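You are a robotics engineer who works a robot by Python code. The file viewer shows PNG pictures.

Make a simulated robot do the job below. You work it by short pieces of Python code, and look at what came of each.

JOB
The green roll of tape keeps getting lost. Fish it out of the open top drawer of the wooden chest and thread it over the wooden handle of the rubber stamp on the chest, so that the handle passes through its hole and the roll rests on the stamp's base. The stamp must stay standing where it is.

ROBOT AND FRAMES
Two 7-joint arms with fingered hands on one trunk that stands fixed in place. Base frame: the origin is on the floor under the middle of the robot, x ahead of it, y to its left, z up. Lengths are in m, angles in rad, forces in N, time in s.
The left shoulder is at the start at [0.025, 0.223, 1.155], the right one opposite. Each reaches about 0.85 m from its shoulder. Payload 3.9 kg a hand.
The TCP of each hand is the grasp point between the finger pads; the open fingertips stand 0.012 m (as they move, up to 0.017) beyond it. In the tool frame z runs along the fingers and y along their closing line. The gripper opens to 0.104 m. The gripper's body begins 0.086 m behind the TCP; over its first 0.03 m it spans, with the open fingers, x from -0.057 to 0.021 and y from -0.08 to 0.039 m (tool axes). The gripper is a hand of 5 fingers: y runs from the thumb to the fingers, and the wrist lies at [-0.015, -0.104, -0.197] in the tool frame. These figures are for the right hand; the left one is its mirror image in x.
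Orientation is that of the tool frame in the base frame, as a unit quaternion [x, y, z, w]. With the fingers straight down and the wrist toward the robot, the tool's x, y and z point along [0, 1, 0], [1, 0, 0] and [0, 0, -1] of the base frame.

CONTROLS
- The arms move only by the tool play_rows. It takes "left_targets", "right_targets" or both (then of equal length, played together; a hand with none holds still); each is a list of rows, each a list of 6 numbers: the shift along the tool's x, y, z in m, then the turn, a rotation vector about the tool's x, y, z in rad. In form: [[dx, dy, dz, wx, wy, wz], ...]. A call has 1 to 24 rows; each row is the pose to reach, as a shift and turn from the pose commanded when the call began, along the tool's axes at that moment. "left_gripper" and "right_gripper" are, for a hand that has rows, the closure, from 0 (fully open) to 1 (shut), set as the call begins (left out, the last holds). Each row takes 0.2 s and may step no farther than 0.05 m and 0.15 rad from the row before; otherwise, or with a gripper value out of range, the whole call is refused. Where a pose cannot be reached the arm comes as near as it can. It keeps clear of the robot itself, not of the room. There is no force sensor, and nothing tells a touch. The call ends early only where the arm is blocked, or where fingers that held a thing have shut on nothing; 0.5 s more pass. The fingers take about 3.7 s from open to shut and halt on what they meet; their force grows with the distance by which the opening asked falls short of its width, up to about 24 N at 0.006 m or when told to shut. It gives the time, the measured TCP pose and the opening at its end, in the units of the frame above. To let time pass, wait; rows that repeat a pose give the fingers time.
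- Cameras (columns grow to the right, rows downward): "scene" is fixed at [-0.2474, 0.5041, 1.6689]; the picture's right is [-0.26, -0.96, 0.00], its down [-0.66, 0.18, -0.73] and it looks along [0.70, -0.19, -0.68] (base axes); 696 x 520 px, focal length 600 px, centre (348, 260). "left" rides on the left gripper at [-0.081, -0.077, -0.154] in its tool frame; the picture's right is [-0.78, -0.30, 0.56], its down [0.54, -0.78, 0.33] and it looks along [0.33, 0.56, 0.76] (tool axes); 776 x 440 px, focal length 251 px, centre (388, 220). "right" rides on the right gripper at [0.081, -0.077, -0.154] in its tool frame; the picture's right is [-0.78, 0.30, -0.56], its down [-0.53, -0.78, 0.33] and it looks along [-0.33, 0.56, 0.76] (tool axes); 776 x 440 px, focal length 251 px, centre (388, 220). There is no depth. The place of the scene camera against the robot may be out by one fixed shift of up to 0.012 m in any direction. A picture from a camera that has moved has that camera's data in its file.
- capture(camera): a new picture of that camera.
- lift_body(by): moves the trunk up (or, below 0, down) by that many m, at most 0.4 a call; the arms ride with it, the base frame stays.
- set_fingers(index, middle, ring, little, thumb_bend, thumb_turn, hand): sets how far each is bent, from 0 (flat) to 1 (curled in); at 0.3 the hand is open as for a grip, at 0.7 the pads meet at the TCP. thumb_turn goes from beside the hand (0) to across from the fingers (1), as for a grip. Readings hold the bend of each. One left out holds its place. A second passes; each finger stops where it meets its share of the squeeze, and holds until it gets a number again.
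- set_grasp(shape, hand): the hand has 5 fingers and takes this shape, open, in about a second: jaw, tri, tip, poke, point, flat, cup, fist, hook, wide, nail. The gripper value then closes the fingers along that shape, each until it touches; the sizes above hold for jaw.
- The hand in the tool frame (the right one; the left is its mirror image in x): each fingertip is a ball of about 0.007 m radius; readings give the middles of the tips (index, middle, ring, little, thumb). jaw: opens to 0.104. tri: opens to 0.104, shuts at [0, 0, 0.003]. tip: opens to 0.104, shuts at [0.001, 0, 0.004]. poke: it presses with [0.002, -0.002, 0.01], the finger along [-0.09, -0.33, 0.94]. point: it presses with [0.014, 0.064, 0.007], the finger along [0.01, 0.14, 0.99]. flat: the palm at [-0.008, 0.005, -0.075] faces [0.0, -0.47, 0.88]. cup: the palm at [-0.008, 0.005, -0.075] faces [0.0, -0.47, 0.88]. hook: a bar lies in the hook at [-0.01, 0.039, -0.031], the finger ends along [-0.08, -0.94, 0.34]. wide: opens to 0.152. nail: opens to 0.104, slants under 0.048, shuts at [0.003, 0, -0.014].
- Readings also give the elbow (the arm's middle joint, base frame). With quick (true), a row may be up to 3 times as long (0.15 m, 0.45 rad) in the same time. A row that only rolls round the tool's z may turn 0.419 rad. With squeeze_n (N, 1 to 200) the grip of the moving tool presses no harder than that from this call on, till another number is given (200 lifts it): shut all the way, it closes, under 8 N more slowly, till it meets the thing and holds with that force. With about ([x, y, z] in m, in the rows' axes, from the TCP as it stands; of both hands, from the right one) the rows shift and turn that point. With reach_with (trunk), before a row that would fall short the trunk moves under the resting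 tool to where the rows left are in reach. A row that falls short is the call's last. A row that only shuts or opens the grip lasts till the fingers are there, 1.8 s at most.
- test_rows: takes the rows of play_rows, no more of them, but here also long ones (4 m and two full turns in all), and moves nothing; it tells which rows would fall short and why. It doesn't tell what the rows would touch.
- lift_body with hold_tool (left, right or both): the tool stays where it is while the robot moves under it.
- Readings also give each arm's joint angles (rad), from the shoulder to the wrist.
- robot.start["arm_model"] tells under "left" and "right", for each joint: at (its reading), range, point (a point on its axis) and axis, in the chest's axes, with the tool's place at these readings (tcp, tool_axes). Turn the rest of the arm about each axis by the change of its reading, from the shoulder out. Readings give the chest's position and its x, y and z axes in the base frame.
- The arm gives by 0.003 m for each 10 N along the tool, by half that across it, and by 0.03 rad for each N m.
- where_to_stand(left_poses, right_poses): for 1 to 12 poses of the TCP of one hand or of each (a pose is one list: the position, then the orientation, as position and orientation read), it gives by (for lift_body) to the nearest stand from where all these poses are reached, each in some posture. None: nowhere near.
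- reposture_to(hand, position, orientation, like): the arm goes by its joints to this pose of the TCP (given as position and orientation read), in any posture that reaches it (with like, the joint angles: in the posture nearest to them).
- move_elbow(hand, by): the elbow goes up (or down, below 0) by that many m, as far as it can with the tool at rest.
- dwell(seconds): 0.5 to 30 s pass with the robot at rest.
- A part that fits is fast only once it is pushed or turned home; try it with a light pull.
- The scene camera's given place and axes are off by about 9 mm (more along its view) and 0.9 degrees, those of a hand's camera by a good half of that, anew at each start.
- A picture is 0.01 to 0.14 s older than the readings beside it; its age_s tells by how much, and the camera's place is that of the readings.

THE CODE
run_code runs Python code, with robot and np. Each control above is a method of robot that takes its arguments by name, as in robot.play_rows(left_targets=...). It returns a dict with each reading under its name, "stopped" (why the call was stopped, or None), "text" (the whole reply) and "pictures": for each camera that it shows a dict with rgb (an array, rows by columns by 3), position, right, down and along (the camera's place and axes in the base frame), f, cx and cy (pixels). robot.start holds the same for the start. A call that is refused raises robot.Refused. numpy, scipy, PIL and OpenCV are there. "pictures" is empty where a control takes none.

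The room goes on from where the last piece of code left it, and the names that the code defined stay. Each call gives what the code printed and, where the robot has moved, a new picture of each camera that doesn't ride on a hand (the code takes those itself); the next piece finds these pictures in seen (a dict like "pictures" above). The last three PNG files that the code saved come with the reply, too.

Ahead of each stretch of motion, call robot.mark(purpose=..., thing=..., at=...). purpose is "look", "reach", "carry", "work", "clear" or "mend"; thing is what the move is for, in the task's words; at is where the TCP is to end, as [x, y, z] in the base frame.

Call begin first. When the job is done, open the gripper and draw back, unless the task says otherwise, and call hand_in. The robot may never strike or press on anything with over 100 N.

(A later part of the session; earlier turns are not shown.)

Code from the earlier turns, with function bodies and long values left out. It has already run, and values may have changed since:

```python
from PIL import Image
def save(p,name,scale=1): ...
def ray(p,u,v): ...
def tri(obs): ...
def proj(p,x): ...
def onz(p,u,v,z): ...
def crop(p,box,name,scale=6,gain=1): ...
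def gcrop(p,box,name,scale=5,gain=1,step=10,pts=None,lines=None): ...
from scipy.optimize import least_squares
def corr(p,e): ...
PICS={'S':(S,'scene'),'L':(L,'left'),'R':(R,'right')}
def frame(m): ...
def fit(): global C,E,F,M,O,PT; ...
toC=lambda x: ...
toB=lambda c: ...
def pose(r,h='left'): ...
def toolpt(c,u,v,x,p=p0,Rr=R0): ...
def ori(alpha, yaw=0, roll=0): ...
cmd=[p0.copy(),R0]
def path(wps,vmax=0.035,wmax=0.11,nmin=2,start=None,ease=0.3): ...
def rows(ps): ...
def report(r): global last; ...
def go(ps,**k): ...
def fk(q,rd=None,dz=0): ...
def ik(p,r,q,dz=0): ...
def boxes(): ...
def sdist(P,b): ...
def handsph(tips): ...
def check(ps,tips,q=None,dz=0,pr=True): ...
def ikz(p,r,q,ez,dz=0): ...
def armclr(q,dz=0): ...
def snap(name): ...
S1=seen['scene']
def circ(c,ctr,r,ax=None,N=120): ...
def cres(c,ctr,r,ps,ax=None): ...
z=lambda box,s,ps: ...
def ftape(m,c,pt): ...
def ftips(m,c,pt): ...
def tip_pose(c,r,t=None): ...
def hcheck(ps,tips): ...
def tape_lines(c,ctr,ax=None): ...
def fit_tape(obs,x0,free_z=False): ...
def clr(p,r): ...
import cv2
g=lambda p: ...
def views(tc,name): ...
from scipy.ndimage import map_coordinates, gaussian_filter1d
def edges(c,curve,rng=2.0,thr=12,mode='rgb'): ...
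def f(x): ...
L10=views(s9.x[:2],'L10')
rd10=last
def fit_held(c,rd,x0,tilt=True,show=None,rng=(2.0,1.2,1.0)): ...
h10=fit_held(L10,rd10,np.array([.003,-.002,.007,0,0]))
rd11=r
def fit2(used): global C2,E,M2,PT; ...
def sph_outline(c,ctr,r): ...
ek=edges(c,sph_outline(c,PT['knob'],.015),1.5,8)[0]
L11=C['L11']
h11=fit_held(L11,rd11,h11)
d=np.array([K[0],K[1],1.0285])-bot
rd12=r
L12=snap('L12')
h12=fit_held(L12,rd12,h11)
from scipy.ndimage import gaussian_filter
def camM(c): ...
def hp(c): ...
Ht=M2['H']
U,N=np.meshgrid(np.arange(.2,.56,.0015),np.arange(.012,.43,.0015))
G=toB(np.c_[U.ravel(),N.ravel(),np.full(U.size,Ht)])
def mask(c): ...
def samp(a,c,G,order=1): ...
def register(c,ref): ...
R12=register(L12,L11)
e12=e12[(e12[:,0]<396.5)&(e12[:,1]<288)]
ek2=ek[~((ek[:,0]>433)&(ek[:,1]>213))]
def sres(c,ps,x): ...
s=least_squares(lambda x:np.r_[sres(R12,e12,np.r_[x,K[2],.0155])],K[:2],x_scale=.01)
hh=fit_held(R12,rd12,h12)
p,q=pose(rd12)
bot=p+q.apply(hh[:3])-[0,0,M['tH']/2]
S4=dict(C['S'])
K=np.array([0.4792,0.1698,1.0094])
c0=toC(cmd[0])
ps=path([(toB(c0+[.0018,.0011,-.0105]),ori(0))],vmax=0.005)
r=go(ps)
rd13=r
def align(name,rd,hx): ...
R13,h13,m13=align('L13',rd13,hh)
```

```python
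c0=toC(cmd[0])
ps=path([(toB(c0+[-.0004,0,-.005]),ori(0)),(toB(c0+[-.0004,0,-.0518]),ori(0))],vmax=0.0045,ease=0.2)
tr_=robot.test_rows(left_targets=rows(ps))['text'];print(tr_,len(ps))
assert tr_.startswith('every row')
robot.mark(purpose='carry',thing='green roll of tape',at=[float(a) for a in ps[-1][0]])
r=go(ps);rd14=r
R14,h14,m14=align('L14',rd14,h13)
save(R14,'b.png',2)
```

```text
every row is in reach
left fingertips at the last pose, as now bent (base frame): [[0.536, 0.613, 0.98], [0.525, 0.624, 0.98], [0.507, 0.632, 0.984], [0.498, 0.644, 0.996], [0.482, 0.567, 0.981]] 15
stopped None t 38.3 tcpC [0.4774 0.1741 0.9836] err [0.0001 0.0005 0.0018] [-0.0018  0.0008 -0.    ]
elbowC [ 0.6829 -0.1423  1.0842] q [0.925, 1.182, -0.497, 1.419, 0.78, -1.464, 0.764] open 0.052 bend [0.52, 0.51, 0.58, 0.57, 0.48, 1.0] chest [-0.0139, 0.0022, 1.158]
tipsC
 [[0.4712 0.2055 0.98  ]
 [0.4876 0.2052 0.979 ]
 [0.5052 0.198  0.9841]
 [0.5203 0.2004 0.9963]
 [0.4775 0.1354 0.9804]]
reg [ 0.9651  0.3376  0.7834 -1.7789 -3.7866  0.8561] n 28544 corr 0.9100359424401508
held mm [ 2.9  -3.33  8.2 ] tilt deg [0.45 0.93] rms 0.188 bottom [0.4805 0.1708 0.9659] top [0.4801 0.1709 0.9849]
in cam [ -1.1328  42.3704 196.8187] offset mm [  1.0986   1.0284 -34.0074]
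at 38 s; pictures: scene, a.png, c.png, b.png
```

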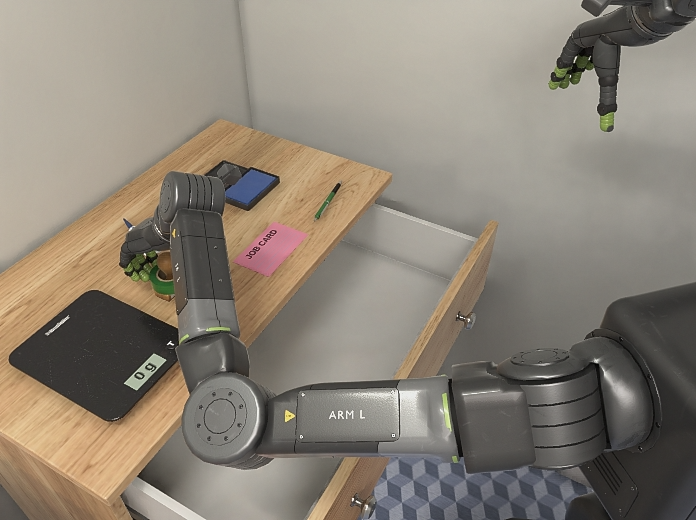

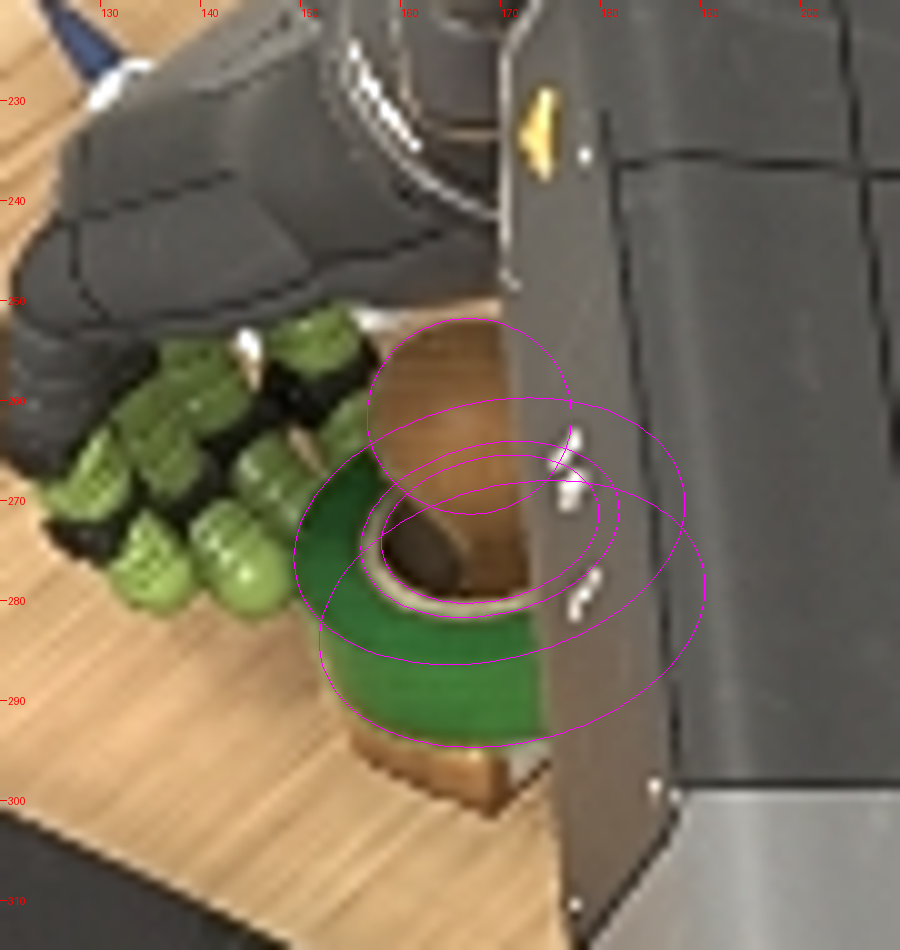

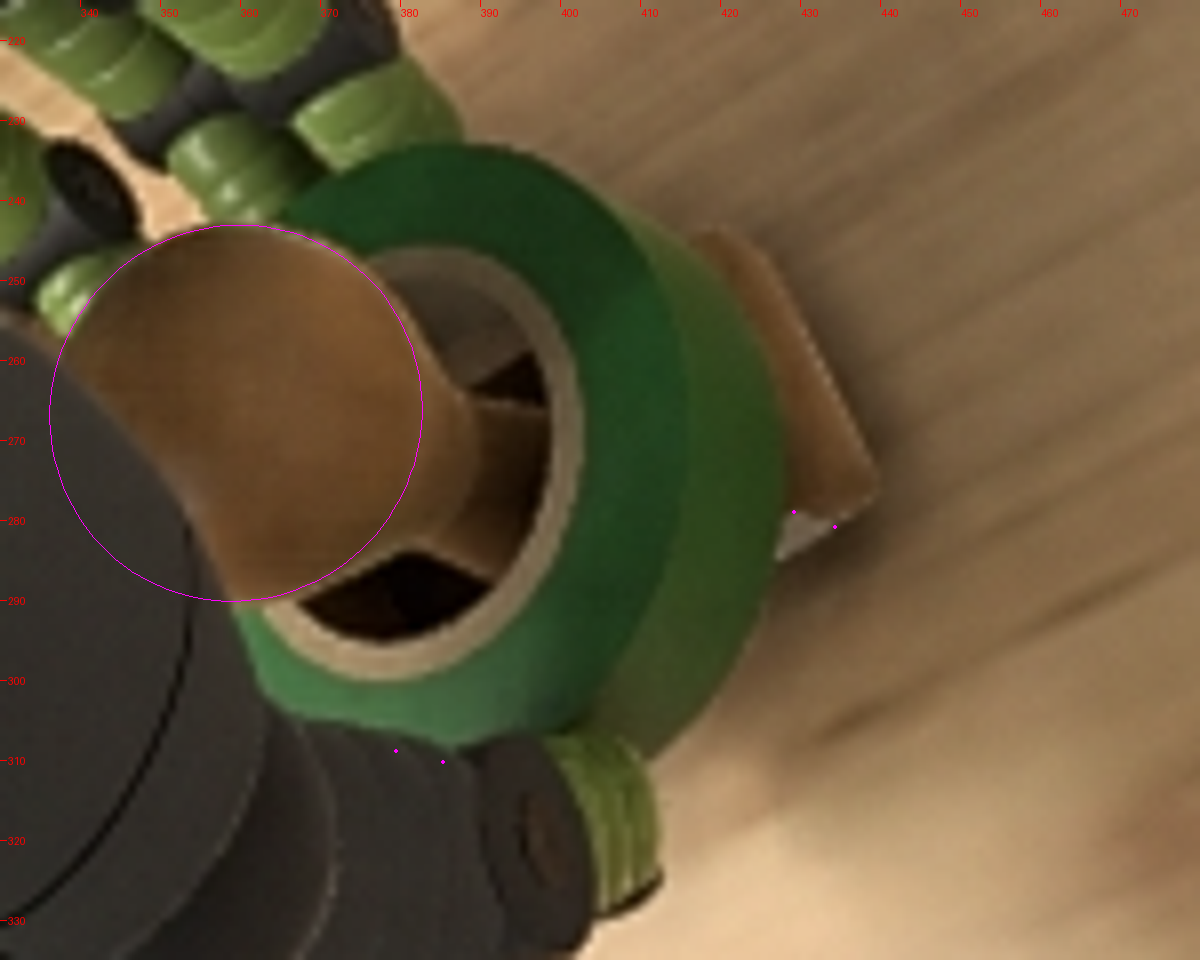

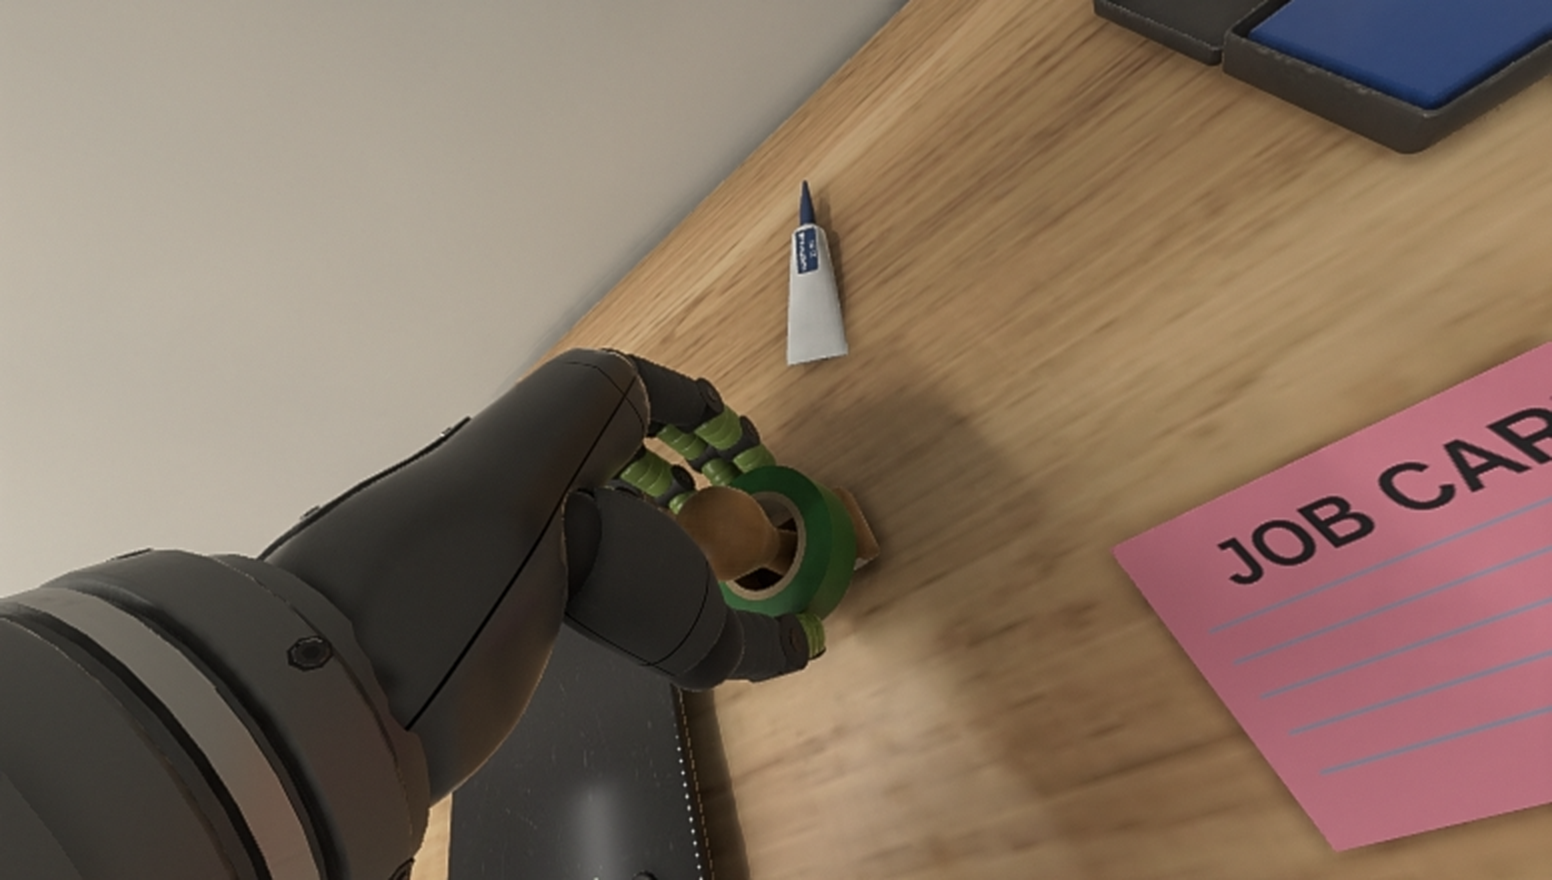

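```python
endp=toB([0.53,-0.06,1.12])
robot.mark(purpose='clear',thing='green roll of tape',at=[float(a) for a in endp])
r=go([tuple(cmd)],left_gripper=0.0);rd15=r
R15,h15,m15=align('L15',rd15,h14)
```

```text
stopped None t 40.3 tcpC [0.4774 0.1741 0.9838] err [0.0001 0.0005 0.002 ] [-0.0018  0.0008 -0.    ]
elbowC [ 0.6829 -0.1423  1.0842] q [0.925, 1.182, -0.497, 1.417, 0.778, -1.464, 0.763] open 0.0947 bend [0.32, 0.31, 0.3, 0.3, 0.34, 0.97] chest [-0.0139, 0.0022, 1.1581]
tipsC
 [[0.4709 0.2324 0.9806]
 [0.4875 0.2335 0.9807]
 [0.5051 0.2347 0.9829]
 [0.5201 0.2314 1.003 ]
 [0.4771 0.1142 0.9824]]
reg [ 0.7571  0.3295  0.8422 -1.9417 -3.2971  1.2591] n 28557 corr 0.8900079081352599
held mm [ 2.79 -3.3   8.55] tilt deg [0.46 0.25] rms 0.219 bottom [0.4802 0.1708 0.9658] top [0.4801 0.1709 0.9847]
in cam [ -0.8111  42.4223 197.0611] offset mm [  0.9932   1.0618 -34.1492]
at 43 s; pictures: scene, a.png, c.png
```

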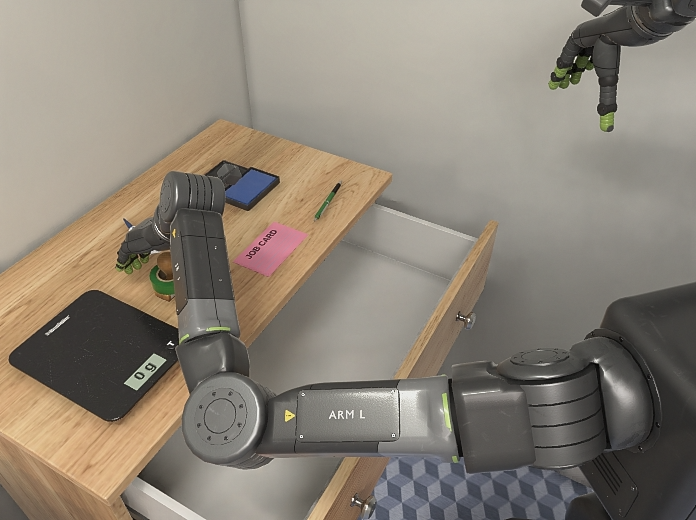

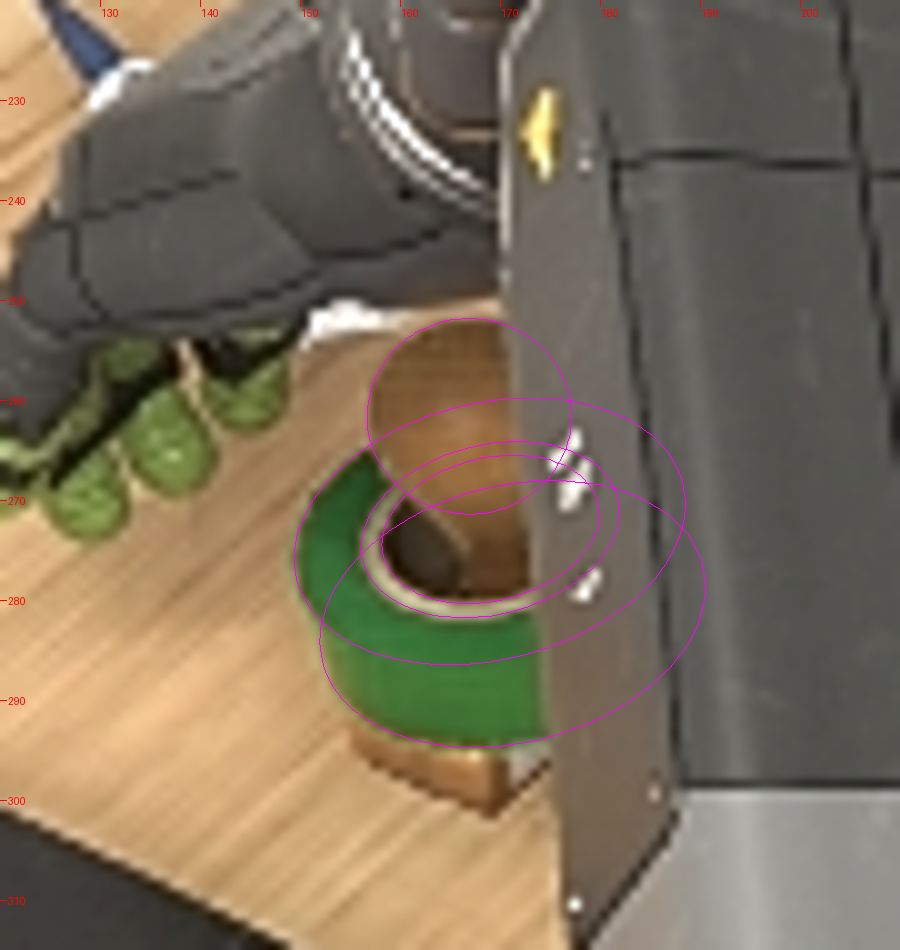

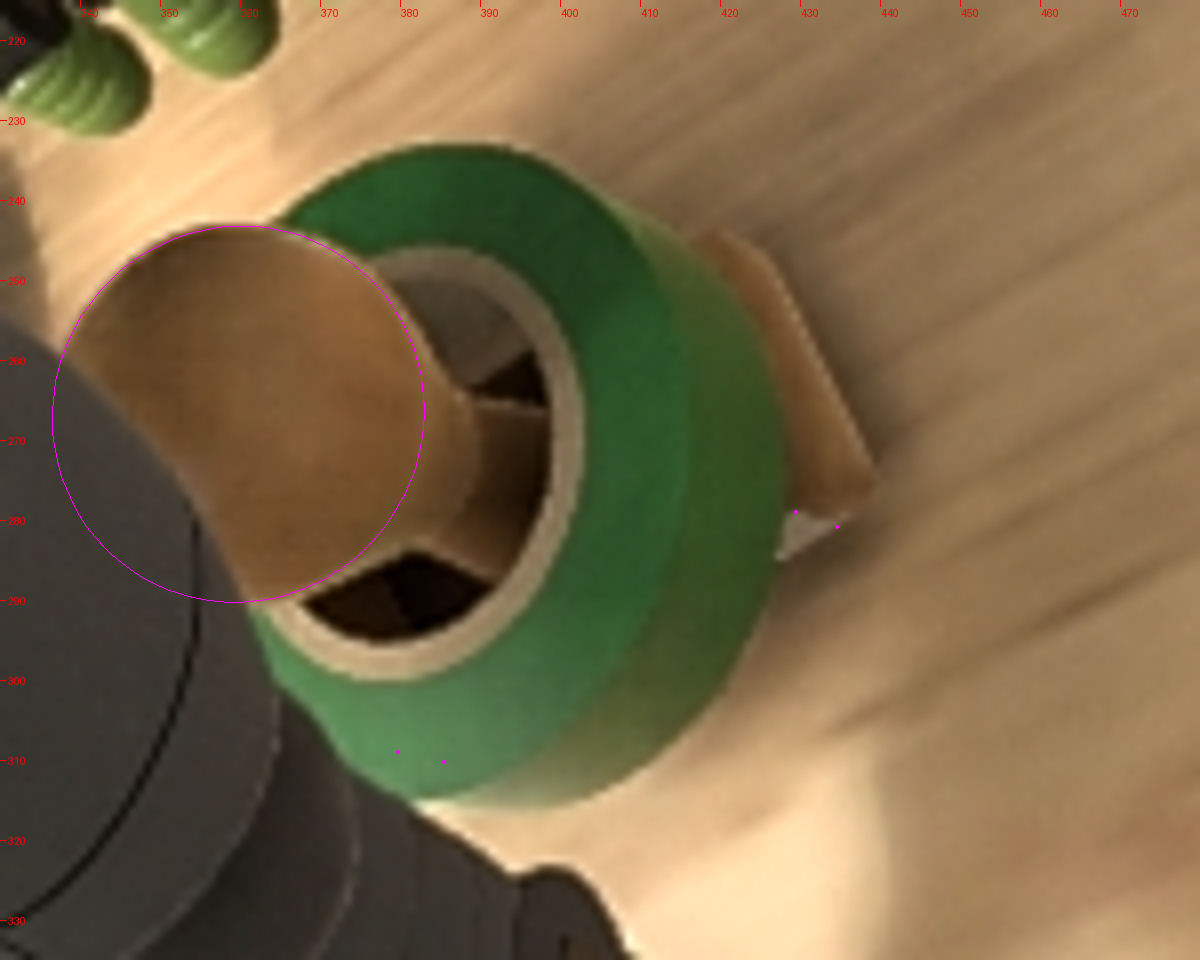

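```python
c0=toC(cmd[0])
ps=path([(toB(c0+[0,0,.075]),ori(0)),(toB([0.47,0.12,1.11]),ori(0)),(toB([0.455,0.0,1.14]),ori(0))],vmax=0.03)
tr_=robot.test_rows(left_targets=rows(ps))['text'];print(tr_,len(ps))
assert tr_.startswith('every row')
robot.mark(purpose='clear',thing='green roll of tape',at=[float(a) for a in ps[-1][0]])
r=go(ps)
L16=snap('L16');save(L16,'b.png',2)
Sx=dict(C['S']);Sx['rgb']=robot.capture(camera='scene')['pictures']['scene']['rgb']
gcrop(Sx,(125,230,215,315),'a.png',10,1.1,lines=[sph_outline(Sx,toB(K),.0156)],pts=proj(Sx,np.array([PT[k] for k in('s2','s4')])))
df=np.abs(Sx['rgb'].astype(float)-S1['rgb']);Image.fromarray(np.clip(df*4,0,255).astype(np.uint8)).resize((1044,780)).save('c.png')
```

```text
every row is in reach
left fingertips at the last pose, as now bent (base frame): [[0.448, 0.493, 1.139], [0.437, 0.505, 1.139], [0.425, 0.518, 1.141], [0.413, 0.527, 1.161], [0.36, 0.414, 1.14]] 14
stopped None t 48.7 tcpC [0.4555 0.0001 1.1421] err [0.0005 0.0001 0.0021] [-0.0018  0.0008 -0.    ]
elbowC [ 0.7103 -0.1436  1.1596] q [1.55, 1.323, -0.834, 1.965, 1.11, -2.014, 1.121] open 0.0947 bend [0.31, 0.3, 0.3, 0.3, 0.34, 0.97] chest [-0.014, 0.0018, 1.1567]
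tipsC
 [[ 0.449   0.0583  1.1389]
 [ 0.4656  0.0594  1.139 ]
 [ 0.4832  0.0606  1.1412]
 [ 0.4982  0.0574  1.1613]
 [ 0.4552 -0.0599  1.1407]]
at 51 s; pictures: scene, b.png, a.png, c.png
```

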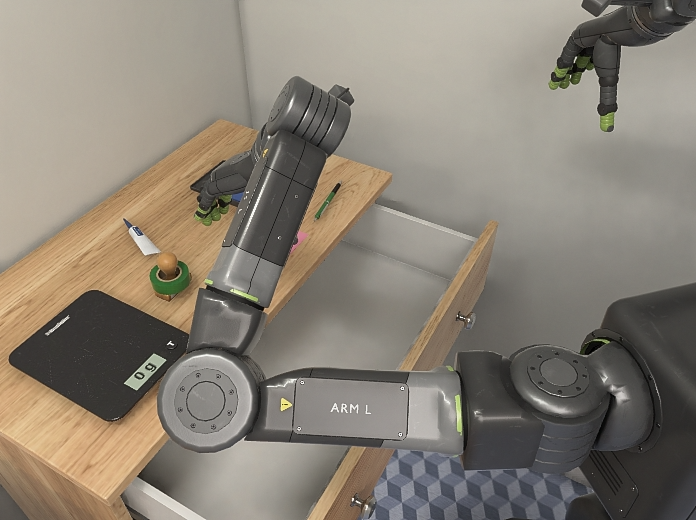

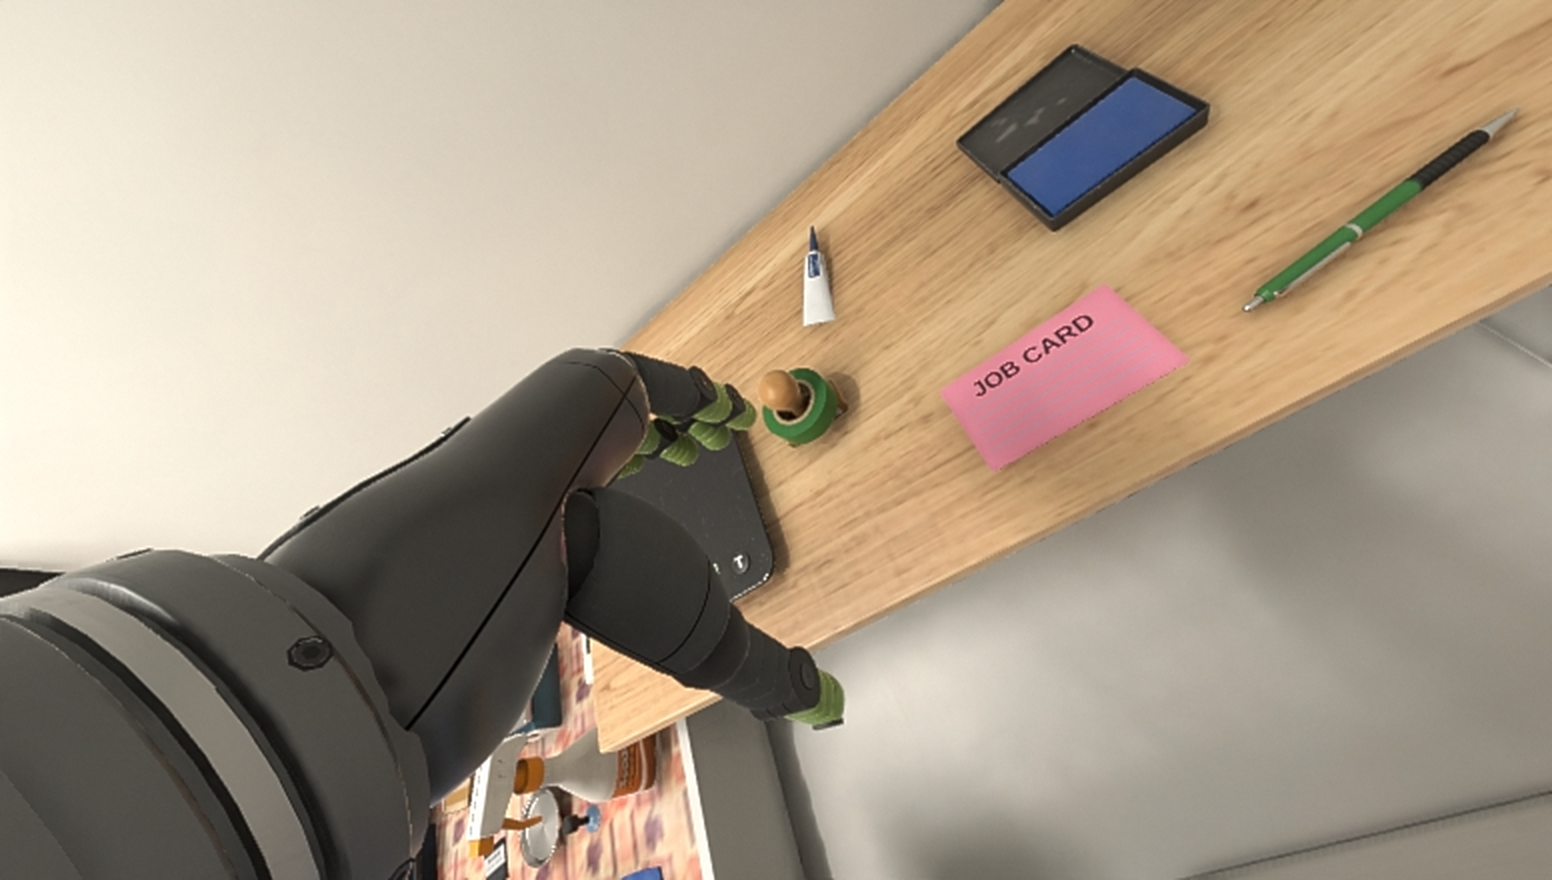

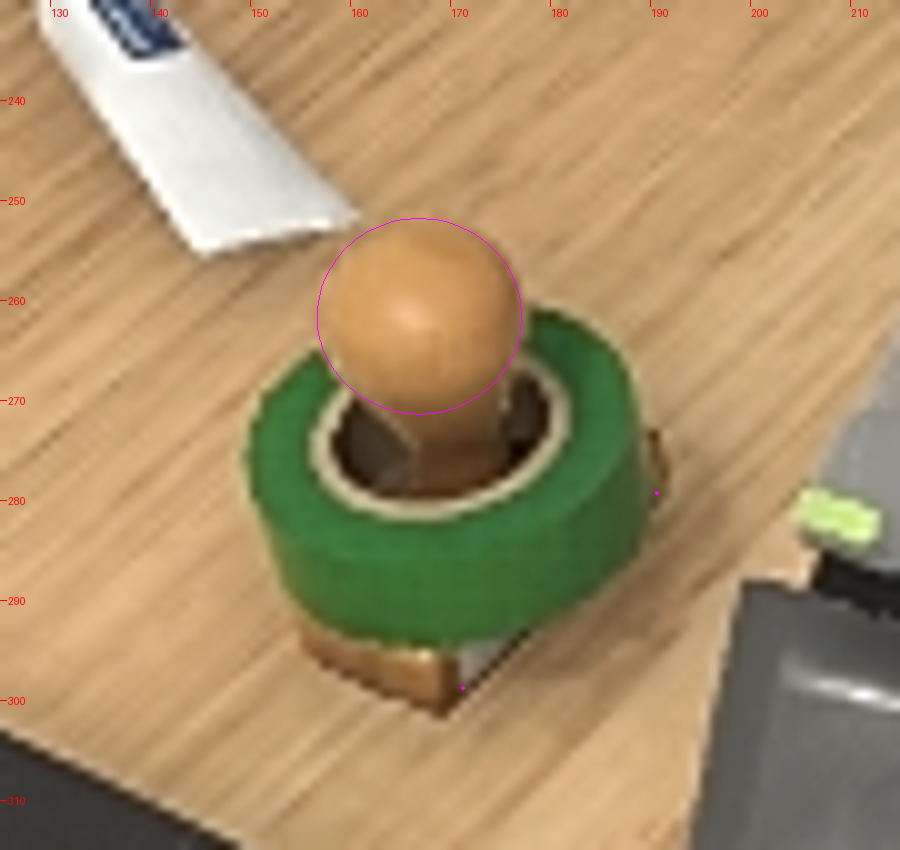

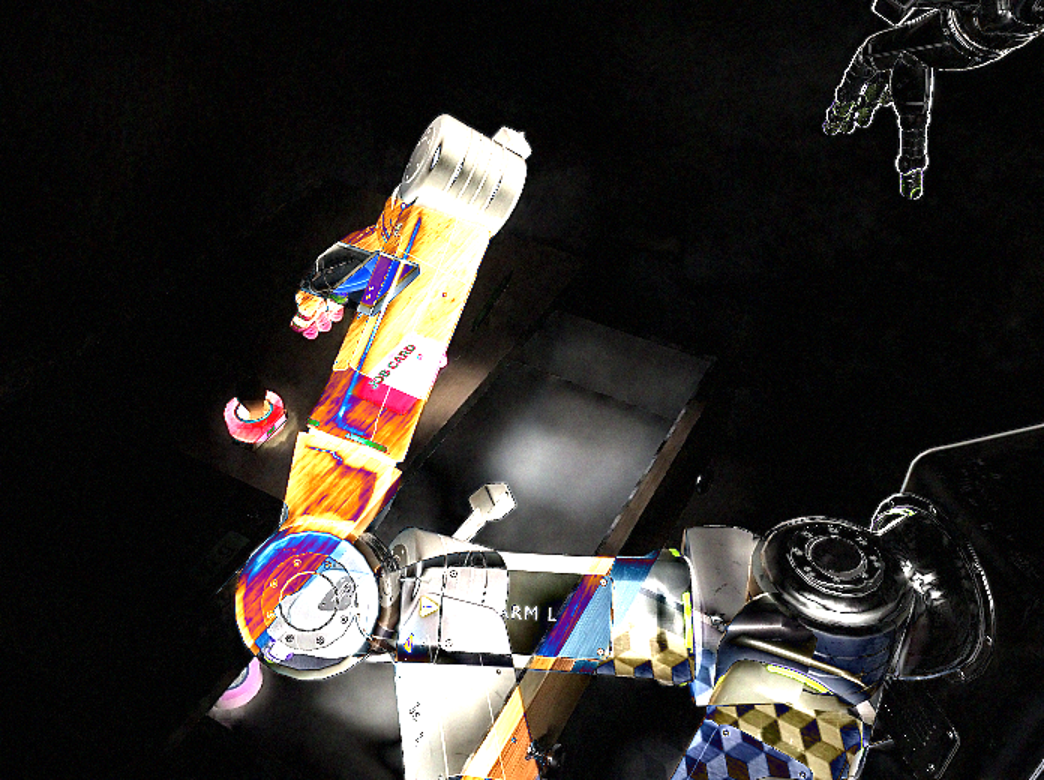

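Request:
hand_in()

```text
Handed in.
```

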